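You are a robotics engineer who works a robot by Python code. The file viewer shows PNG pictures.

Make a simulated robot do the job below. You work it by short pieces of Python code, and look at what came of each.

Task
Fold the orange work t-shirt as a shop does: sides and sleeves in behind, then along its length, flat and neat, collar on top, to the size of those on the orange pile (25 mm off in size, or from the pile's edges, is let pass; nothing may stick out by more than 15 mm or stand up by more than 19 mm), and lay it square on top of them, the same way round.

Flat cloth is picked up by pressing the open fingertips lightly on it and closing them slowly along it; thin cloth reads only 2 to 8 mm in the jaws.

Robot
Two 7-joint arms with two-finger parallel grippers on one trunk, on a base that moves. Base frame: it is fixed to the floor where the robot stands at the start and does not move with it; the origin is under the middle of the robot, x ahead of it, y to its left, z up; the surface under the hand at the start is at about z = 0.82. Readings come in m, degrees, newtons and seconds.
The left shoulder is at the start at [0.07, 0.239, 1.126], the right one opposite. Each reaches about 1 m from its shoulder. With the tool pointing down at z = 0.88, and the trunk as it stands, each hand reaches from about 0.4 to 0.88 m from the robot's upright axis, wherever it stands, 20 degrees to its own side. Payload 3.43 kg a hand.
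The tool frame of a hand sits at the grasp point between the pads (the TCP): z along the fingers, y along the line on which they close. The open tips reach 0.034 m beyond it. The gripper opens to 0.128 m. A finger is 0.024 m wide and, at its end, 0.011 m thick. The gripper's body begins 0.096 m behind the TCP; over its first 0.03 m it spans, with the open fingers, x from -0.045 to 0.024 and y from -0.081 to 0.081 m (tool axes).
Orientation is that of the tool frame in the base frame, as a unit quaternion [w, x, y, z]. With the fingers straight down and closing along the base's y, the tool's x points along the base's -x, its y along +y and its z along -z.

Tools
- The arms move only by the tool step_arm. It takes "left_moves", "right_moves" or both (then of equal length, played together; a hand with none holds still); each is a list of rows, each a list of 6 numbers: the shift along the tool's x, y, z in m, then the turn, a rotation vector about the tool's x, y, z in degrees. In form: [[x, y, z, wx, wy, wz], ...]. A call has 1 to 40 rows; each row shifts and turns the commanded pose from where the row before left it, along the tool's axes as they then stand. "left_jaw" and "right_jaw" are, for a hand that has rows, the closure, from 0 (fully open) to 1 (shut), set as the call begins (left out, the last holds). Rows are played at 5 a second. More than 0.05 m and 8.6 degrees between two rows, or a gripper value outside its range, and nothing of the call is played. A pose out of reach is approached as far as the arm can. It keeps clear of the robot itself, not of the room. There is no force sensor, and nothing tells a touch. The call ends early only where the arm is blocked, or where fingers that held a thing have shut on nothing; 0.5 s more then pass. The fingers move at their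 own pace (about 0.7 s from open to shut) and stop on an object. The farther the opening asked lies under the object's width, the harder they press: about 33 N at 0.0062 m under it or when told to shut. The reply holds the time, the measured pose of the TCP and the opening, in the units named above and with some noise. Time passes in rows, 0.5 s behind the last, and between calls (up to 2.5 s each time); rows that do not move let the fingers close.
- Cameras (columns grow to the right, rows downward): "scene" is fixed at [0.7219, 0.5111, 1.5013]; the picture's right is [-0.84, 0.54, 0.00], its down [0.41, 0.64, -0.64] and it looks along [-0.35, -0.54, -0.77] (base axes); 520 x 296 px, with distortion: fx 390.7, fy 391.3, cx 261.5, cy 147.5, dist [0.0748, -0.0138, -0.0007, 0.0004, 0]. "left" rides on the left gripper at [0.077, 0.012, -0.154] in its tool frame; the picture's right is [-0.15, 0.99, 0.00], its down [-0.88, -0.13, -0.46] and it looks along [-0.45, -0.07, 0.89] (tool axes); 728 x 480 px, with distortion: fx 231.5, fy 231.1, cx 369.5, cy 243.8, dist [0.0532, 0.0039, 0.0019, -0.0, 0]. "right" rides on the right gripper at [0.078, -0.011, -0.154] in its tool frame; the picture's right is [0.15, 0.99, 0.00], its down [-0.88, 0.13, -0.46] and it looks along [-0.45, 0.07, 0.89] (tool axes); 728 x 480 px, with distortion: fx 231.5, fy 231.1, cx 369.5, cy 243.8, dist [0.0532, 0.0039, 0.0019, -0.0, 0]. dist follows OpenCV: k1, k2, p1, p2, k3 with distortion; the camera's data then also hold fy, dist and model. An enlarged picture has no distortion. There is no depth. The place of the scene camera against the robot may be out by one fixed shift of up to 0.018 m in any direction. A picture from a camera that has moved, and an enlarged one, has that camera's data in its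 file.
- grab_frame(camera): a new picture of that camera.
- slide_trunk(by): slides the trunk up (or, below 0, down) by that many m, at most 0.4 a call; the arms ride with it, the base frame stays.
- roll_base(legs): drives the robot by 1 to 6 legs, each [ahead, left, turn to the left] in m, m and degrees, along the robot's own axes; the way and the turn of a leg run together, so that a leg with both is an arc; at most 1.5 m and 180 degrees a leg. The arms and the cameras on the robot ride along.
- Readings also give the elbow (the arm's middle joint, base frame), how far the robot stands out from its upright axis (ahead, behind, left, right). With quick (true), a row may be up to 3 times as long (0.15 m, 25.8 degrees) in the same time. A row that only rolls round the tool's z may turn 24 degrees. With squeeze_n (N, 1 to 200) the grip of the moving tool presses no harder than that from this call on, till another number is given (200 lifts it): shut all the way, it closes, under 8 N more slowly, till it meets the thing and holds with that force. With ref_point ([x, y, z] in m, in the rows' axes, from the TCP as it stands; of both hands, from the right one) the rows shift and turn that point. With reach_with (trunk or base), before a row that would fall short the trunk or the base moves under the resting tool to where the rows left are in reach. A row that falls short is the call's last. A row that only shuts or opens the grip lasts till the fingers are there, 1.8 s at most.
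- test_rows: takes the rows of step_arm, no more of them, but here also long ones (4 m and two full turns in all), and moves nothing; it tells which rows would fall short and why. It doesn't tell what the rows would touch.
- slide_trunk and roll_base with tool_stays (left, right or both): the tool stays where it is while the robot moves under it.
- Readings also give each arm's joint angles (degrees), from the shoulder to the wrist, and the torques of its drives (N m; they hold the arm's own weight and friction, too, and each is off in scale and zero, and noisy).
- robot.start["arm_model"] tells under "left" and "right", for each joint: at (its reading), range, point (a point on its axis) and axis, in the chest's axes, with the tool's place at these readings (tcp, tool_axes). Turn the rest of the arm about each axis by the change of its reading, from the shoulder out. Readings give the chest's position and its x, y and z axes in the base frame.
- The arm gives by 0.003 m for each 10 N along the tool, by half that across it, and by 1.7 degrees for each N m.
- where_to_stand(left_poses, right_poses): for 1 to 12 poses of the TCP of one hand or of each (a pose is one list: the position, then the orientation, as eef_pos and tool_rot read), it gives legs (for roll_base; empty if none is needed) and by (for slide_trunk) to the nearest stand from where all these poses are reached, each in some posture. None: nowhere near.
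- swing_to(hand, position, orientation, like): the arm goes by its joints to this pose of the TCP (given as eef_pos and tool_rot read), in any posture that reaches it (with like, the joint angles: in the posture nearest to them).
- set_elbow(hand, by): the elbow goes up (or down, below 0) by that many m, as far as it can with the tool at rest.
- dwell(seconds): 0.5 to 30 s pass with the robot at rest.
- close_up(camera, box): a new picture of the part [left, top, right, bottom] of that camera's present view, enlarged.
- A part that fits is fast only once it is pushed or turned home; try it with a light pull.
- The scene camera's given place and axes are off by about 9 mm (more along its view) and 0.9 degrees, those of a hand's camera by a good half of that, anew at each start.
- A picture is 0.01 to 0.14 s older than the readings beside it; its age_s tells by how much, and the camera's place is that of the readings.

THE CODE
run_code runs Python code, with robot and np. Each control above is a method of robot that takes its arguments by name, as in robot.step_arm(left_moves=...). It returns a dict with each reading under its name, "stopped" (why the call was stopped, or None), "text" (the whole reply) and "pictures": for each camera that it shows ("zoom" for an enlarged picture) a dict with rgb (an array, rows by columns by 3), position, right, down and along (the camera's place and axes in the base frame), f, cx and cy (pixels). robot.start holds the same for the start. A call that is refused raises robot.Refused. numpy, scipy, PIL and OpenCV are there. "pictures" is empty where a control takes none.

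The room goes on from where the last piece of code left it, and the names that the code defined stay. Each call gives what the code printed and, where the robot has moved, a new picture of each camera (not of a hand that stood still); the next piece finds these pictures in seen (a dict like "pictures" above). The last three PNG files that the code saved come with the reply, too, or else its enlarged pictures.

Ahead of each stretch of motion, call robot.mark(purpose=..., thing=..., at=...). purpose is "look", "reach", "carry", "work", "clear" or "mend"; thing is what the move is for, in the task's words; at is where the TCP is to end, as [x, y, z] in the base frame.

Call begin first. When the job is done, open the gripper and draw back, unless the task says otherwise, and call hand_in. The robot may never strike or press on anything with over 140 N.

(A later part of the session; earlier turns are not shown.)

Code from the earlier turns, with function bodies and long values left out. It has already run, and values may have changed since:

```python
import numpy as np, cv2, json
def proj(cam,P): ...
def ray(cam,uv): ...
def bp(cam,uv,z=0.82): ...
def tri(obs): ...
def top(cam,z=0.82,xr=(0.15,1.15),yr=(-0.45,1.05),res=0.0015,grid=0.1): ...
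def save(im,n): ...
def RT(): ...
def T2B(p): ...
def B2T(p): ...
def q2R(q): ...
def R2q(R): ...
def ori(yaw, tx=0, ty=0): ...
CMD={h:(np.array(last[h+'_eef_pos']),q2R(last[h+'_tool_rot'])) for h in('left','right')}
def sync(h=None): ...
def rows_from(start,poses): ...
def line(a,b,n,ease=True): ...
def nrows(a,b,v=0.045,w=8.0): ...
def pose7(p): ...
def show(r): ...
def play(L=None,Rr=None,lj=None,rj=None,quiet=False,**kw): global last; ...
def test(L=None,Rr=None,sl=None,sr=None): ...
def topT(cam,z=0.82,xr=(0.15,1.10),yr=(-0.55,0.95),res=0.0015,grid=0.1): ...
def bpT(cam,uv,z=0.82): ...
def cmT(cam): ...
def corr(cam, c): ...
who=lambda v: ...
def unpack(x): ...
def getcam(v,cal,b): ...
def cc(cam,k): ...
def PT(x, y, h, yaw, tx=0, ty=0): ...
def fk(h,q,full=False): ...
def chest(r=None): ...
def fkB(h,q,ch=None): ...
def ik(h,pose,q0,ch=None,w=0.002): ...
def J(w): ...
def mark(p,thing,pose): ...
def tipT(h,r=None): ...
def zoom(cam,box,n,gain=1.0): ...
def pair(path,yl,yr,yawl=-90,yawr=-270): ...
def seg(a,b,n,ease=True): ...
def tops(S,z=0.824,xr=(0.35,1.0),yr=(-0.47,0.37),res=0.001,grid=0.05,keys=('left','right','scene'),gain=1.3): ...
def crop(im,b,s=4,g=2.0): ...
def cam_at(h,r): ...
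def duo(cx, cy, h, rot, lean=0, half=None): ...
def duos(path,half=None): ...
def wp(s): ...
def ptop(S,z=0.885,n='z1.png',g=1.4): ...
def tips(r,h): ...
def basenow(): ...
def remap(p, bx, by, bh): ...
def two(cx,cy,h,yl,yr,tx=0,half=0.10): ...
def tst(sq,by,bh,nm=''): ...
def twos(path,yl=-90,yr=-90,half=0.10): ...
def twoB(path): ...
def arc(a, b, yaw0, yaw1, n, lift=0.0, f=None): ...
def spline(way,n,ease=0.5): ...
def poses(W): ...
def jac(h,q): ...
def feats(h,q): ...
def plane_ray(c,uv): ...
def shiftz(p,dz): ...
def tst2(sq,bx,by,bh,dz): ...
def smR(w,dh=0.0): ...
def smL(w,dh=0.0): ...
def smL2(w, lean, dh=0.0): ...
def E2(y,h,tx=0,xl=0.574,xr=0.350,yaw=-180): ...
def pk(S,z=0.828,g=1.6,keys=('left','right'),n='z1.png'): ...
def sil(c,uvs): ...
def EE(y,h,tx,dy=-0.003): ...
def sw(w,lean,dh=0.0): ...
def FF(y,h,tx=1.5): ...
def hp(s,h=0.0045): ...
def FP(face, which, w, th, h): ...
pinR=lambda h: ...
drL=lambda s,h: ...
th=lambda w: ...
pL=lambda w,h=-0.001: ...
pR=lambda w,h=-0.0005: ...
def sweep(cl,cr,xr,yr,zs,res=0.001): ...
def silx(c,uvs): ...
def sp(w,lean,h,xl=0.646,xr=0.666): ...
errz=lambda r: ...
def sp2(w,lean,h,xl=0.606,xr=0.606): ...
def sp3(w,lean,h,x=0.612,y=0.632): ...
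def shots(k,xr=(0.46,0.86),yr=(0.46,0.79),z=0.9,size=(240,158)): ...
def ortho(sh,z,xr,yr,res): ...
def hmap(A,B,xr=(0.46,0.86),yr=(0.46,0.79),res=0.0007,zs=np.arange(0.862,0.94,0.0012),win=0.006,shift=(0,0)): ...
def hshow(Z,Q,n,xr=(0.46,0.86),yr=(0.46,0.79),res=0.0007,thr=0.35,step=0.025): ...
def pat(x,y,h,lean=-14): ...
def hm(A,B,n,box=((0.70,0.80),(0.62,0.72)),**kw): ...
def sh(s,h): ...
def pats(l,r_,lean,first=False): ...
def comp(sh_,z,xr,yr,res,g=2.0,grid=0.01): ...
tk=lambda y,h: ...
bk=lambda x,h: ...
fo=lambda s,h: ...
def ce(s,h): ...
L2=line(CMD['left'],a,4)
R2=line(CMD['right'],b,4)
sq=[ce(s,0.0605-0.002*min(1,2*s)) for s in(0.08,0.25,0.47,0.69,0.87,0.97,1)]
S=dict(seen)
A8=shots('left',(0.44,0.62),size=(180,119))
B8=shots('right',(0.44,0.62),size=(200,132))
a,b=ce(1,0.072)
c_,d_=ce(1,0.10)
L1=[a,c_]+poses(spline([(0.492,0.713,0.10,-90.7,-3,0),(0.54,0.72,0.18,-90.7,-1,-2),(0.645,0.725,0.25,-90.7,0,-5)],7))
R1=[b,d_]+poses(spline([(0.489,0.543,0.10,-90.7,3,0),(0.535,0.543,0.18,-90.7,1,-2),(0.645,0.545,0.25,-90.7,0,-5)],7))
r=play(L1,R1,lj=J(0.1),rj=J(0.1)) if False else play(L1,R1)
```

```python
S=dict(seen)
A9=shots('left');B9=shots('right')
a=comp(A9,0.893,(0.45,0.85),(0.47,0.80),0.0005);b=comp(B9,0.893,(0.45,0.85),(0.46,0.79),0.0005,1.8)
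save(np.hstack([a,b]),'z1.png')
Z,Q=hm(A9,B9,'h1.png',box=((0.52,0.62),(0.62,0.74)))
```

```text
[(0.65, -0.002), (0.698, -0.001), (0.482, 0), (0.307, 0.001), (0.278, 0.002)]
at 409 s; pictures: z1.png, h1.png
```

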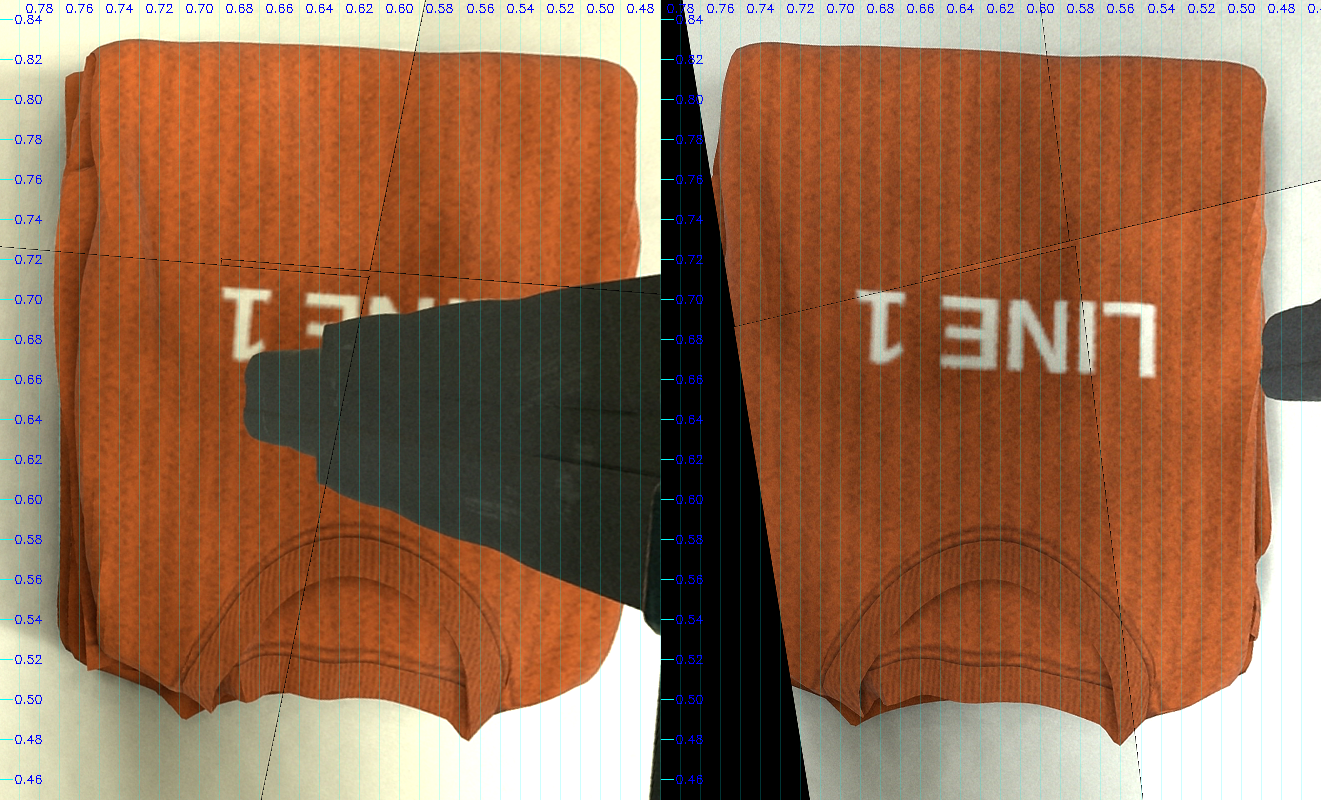

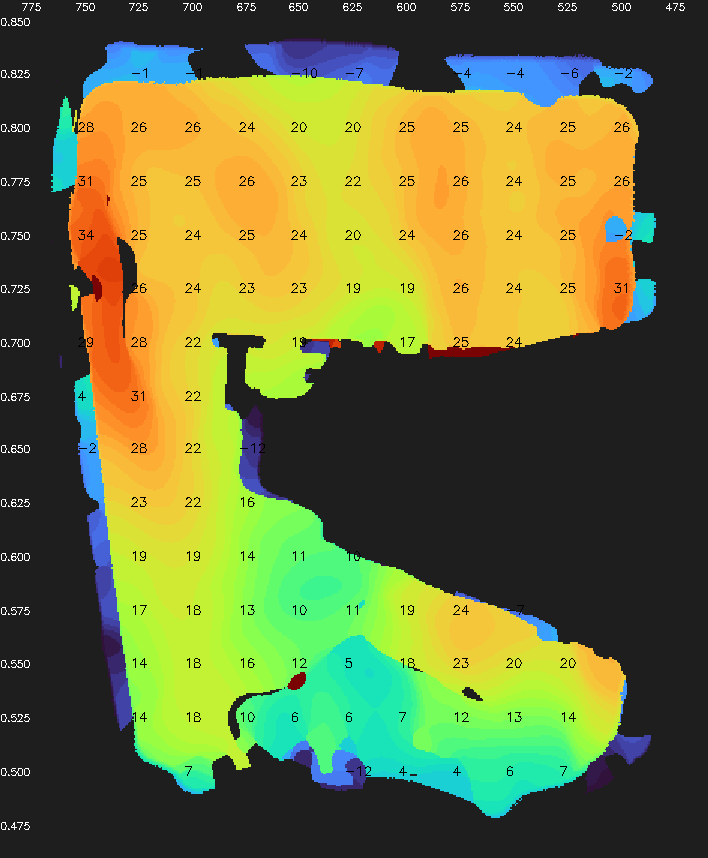

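```python
def patd(x,y,dy,lean):
    return pat(x,y,0.106,lean),[pat(x,y,0.087,lean),pat(x,y,0.072,lean),pat(x,y,0.0635,lean),pat(x,y+dy*0.6,0.063,lean),pat(x,y+dy,0.063,lean),pat(x,y+dy,0.063,lean),pat(x,y+dy,0.075,lean),pat(x,y+dy,0.097,lean)]
L1=[];R1=[];cl_,cr_=CMD['left'],CMD['right']
for i,(l,r_) in enumerate([((0.752,0.737,0.007,-4),(0.735,0.508,-0.002,-3)),((0.698,0.733,0.007,0),(0.700,0.508,-0.002,0))]):
    a,la=patd(*l);b,ra=patd(*r_);n=6 if i==0 else 2
    L1+=line(cl_,a,n)+la;R1+=line(cr_,b,n)+ra;cl_,cr_=la[-1],ra[-1]
L1+=line(cl_,PT(0.56,0.735,0.27,-90.7),7);R1+=line(cr_,PT(0.56,0.555,0.27,-90.7),7)
test(L1,R1);print(len(L1))
mark('work','orange work t-shirt',pat(0.698,0.740,0.063,0))
r=play(L1,R1)
```

```text
every row is in reach
31
left T [0.5601 0.7355 1.1239] err [ 0.0001  0.0005 -0.0001] ang 0.26 w 0.0 q [114.7, 39.1, -110.5, 106.2, 106.7, -80.9, -34.6] tau [20.39, -5.36, 10.01, -3.85, 0.24, -0.16, 0.15] elb [-0.098, 1.044, 1.407]
right T [0.5602 0.5566 1.1246] err [0.0002 0.0016 0.0006] ang 0.25 w 0.0 q [96.0, 12.6, -83.5, 96.0, -83.5, 96.8, 1.1] tau [27.65, 0.35, 7.88, -1.54, 0.15, 0.04, 0.43] elb [0.387, 0.416, 1.318]
t 415.4 stopped None chest [-0.1857, 0.4297, 1.2697] base [-0.1905, 0.4233, 30.5]
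at 415 s; pictures: scene, right, left
```

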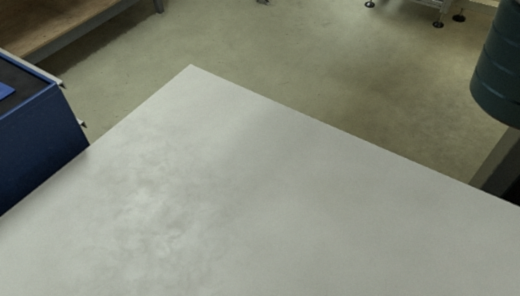

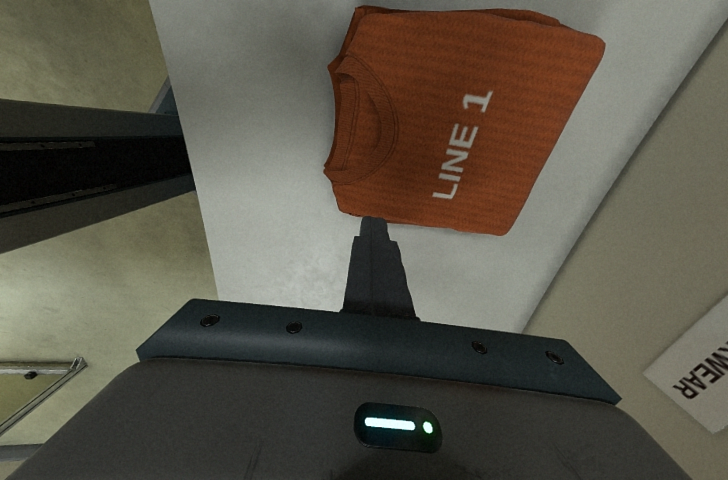

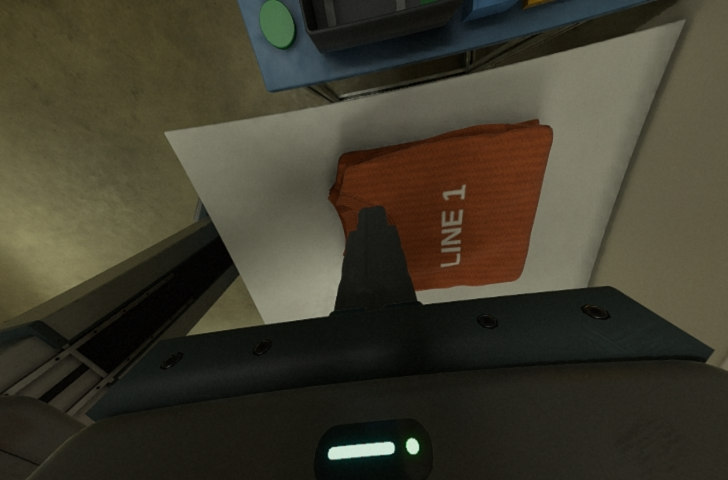

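```python
S=dict(seen)
A10=shots('left');B10=shots('right')
a=comp(A10,0.893,(0.45,0.85),(0.47,0.80),0.0005);b=comp(B10,0.893,(0.45,0.85),(0.46,0.79),0.0005,1.8)
save(np.hstack([a,b]),'z1.png')
Z,Q=hm(A10,B10,'h1.png',box=((0.62,0.80),(0.62,0.74)))
good=(Q>0.55)&(Z>0.884);print('median',np.median(Z[good]),'99%',np.percentile(Z[good],99))
```

```text
[(0.826, -0.002), (0.706, -0.001), (0.414, 0), (0.289, 0.001), (0.323, 0.002)]
median 0.9015999999999993 99% 0.9075999999999992
at 415 s; pictures: z1.png, h1.png
```

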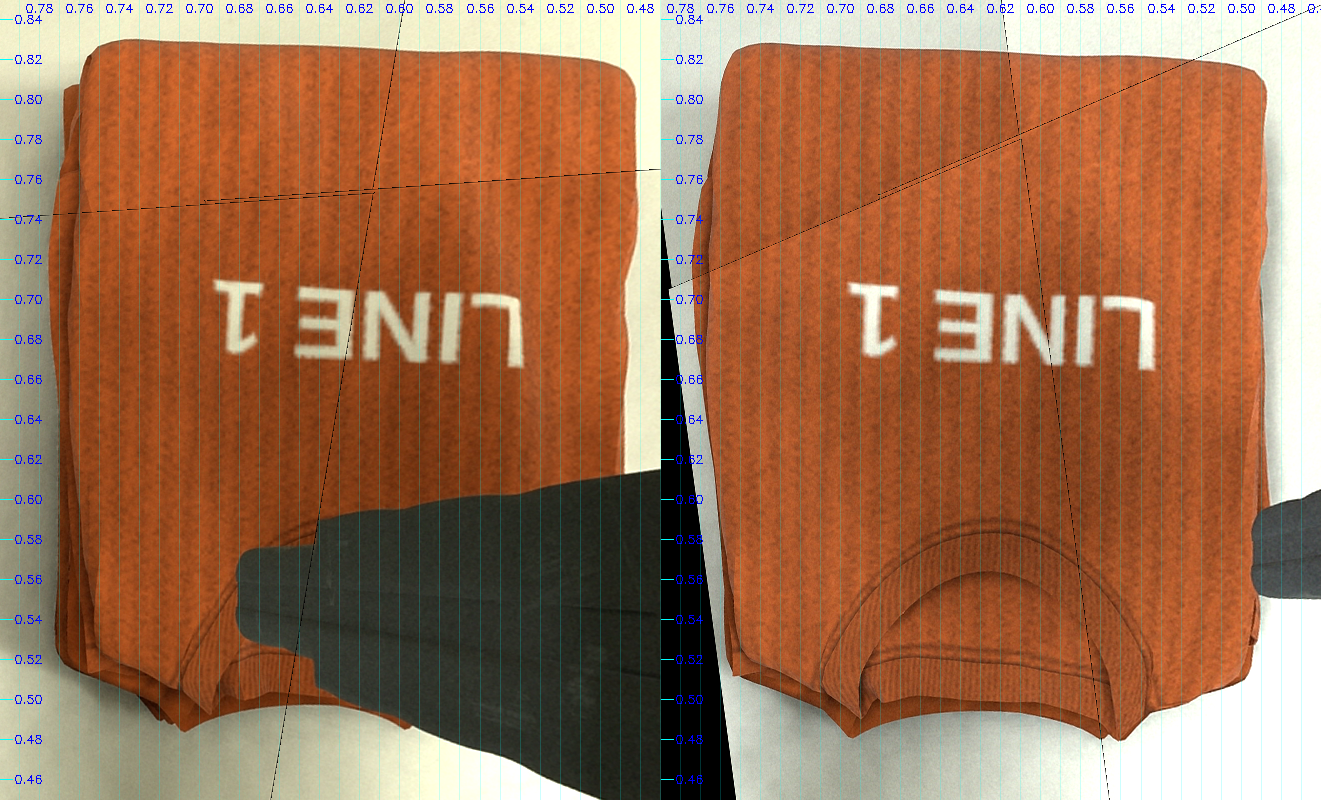

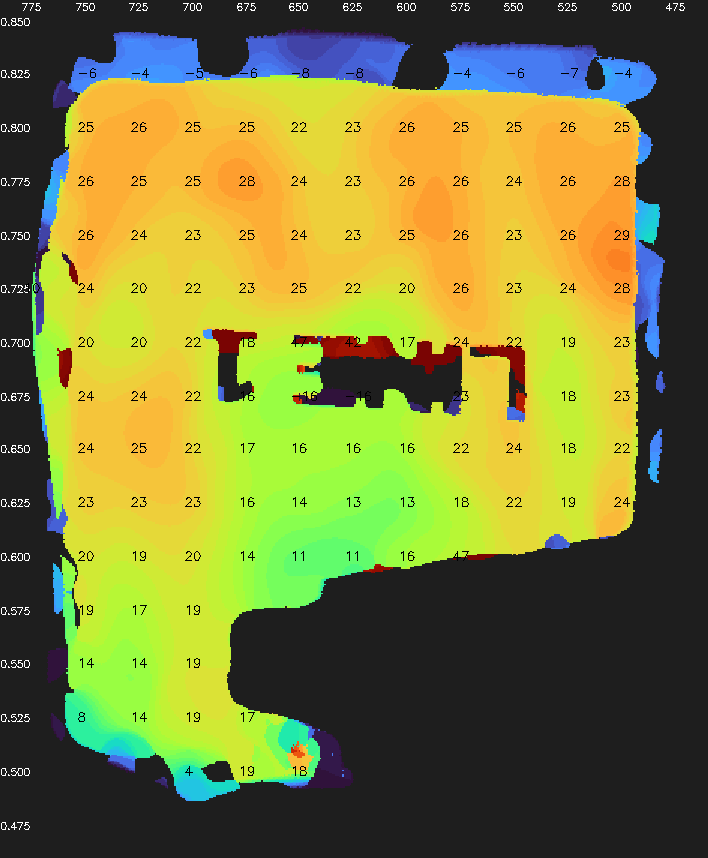

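```python
tk=lambda y,h:PT(0.714,y,h,-90.7,0,0)
L2=poses(spline([(0.56,0.735,0.27,-90.7,0,0),(0.66,0.78,0.17,-90.7,0,0),(0.714,0.795,0.098,-90.7,0,0)],7))+[tk(0.795,0.078),tk(0.794,0.0625),tk(0.786,0.062),tk(0.777,0.062),tk(0.771,0.062),tk(0.771,0.062),tk(0.771,0.062),tk(0.781,0.066),tk(0.788,0.09)]
test(L2)
mark('work','orange work t-shirt',tk(0.771,0.062))
r=play(L2,lj=J(0.034),quiet=True);assert not r['stopped']
L3=poses(spline([(0.714,0.788,0.09,-90.7,0,0),(0.69,0.78,0.17,-90.7,0,0),(0.56,0.745,0.27,-90.7,0,0)],8))
mark('clear','orange work t-shirt',L3[-1])
r=play(L3)
```

```text
every row is in reach
left T [0.5598 0.7463 1.1237] err [-0.0002  0.0013 -0.0003] ang 0.26 w 0.0339 q [115.0, 40.2, -111.0, 106.1, 106.6, -80.9, -35.8] tau [20.56, -4.63, 9.44, -3.62, 0.29, -0.16, 0.08] elb [-0.106, 1.048, 1.406]
right T [0.5601 0.5567 1.1247] err [0.0001 0.0017 0.0007] ang 0.25 w 0.0 q [95.8, 12.6, -83.3, 95.9, -83.6, 97.0, 1.1] tau [27.6, 0.35, 7.8, -0.93, 0.11, -0.01, 0.45] elb [0.387, 0.416, 1.317]
t 421.4 stopped None chest [-0.186, 0.4297, 1.2697] base [-0.1905, 0.4233, 30.5]
at 421 s; pictures: scene, left
```

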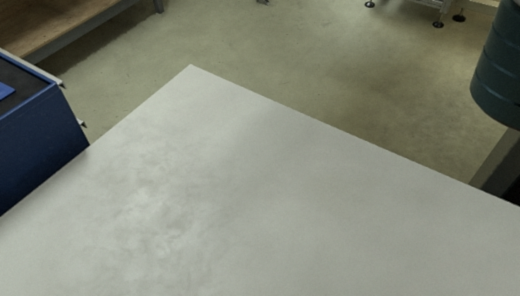

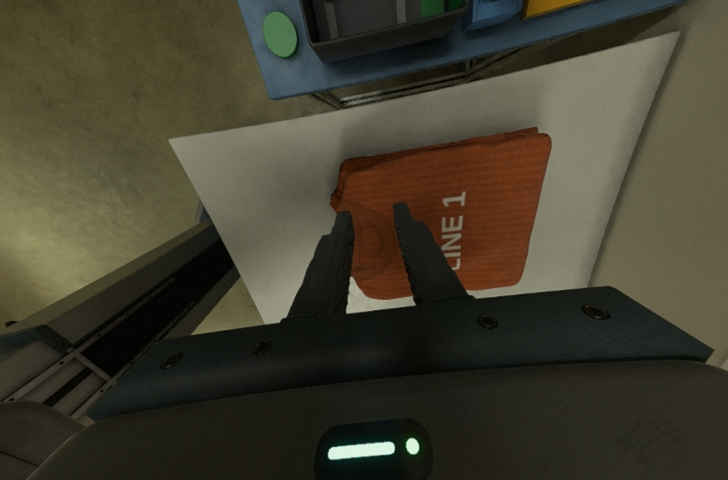

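```python
S={k:robot.grab_frame(camera=k)['pictures'][k] for k in('left','right')}
A11=shots('left');B11=shots('right')
a=comp(A11,0.893,(0.45,0.85),(0.47,0.80),0.0005);b=comp(B11,0.893,(0.45,0.85),(0.46,0.79),0.0005,1.8)
save(np.hstack([a,b]),'z1.png')
Z,Q=hm(A11,B11,'h1.png',box=((0.62,0.80),(0.62,0.74)))
good=(Q>0.55)&(Z>0.884);print('median',np.median(Z[good]),'99.5%',np.percentile(Z[good],99.5))
```

```text
[(0.748, -0.002), (0.708, -0.001), (0.443, 0), (0.3, 0.001), (0.299, 0.002)]
median 0.9027999999999993 99.5% 0.9111999999999991
at 421 s; pictures: z1.png, h1.png
```

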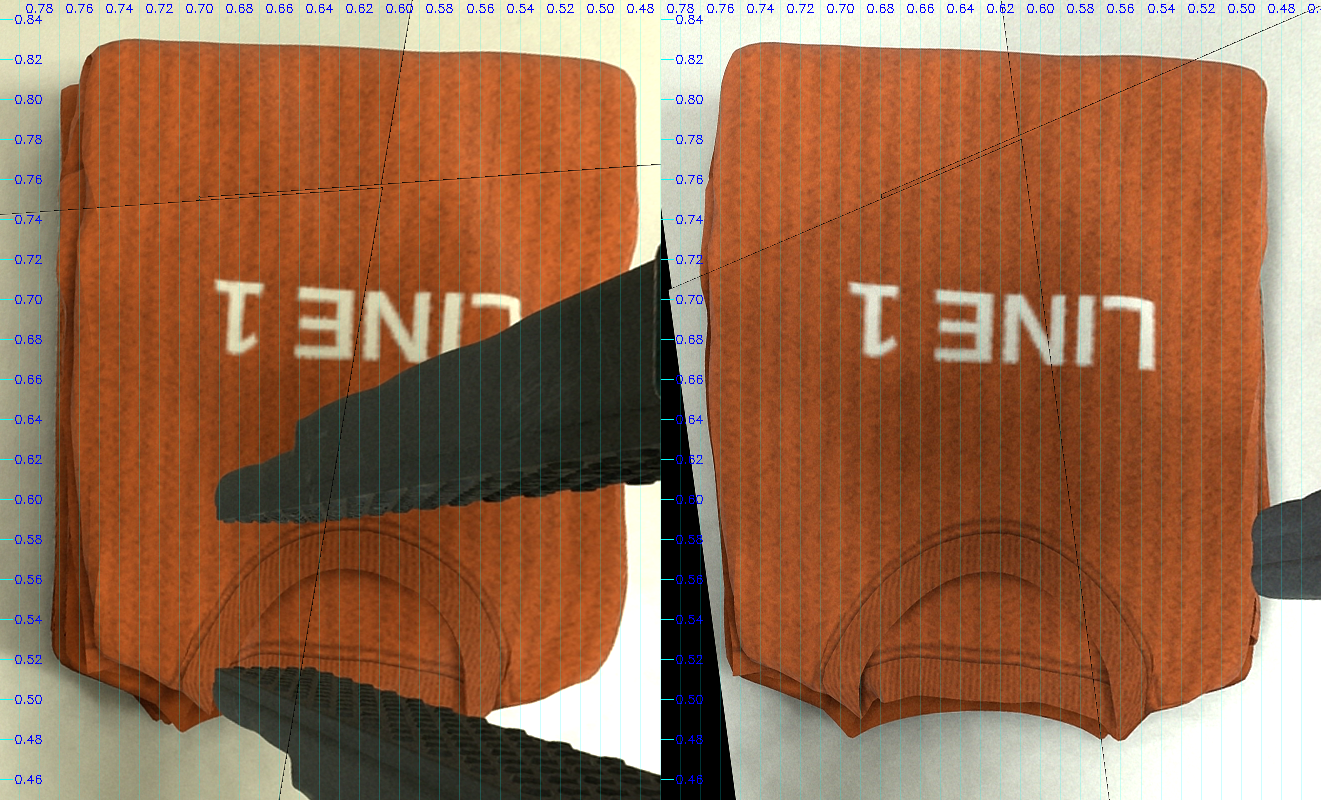

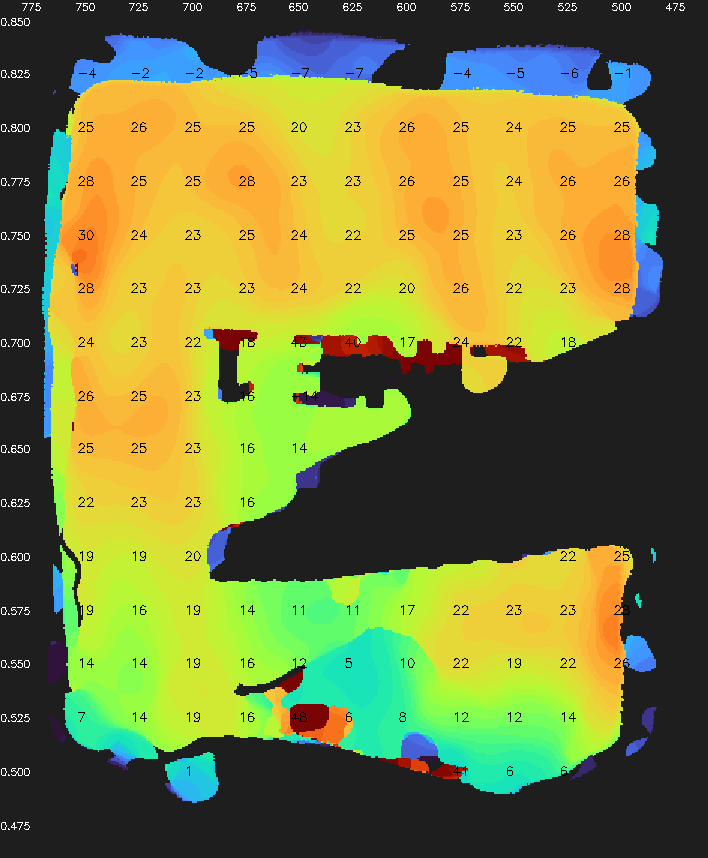

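```python
Lg=PT(0.47,0.76,0.30,-90.7); Rg=PT(0.47,0.50,0.30,-90.7)
Lp=line(CMD['left'],Lg,5); Rp=line(CMD['right'],Rg,5)
test(Lp,Rp)
```

```text
every row is in reach
at 421 s; pictures: scene
```

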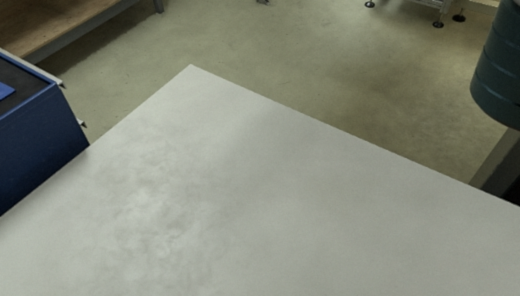

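```python
mark('clear','orange work t-shirt on the orange pile',Lg)
r=play(Lp,Rp,lj=0,rj=0)
print(r['stopped'])
```

```text
left T [0.4694 0.7606 1.1544] err [-0.0006  0.0006  0.0004] ang 0.26 w 0.1275 q [121.3, 48.6, -109.9, 121.5, 109.0, -83.3, -28.7] tau [16.95, -7.55, 9.21, -3.57, 0.23, -0.13, 0.13] elb [-0.175, 1.063, 1.42]
right T [0.4701 0.5019 1.1549] err [0.0001 0.0019 0.0009] ang 0.37 w 0.1275 q [98.5, 19.4, -79.7, 115.9, -77.4, 97.9, 15.1] tau [24.51, 0.68, 7.29, -2.09, 0.11, 0.05, 0.45] elb [0.401, 0.367, 1.338]
t 422.8 stopped None chest [-0.1871, 0.429, 1.2705] base [-0.1905, 0.4233, 30.5]
None
at 423 s; pictures: scene, right, left
```

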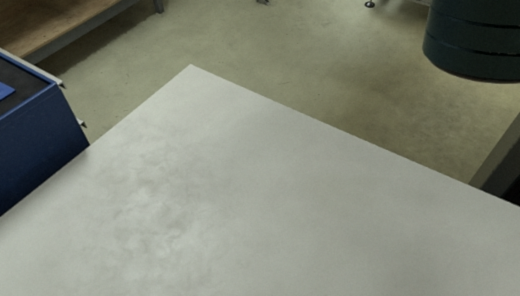

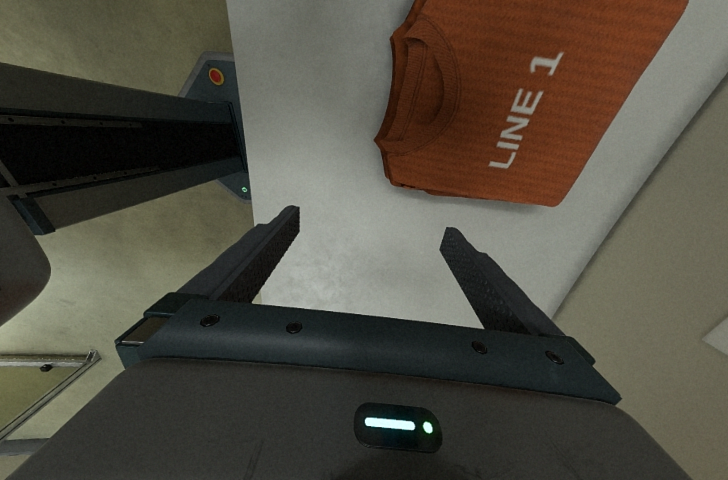

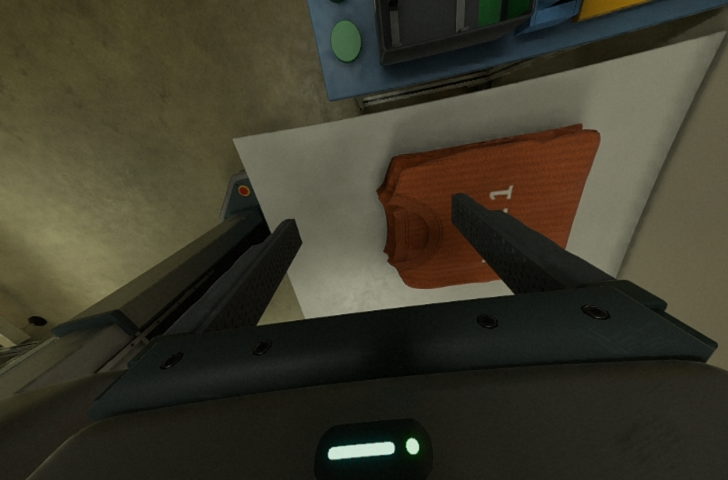

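```python
from PIL import Image
a=robot.close_up(camera='left',box=[350,95,630,305])
Image.fromarray(a['pictures']['zoom']['rgb']).save('final_left.png')
b=robot.close_up(camera='right',box=[350,0,700,230])
Image.fromarray(b['pictures']['zoom']['rgb']).save('final_right.png')
```

```text
at 423 s; pictures: final_left.png, final_right.png
```

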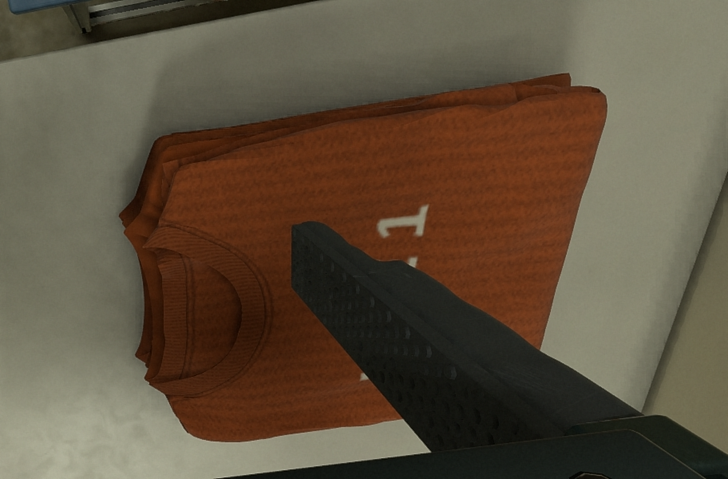

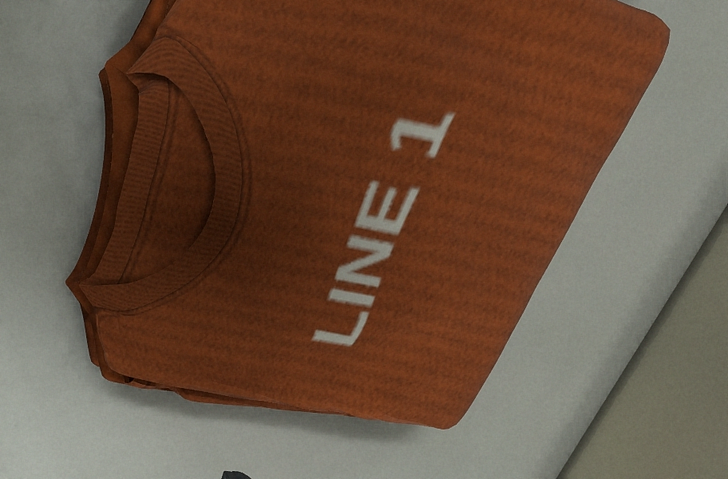

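Request:
hand_in()

```text
Handed in.
```

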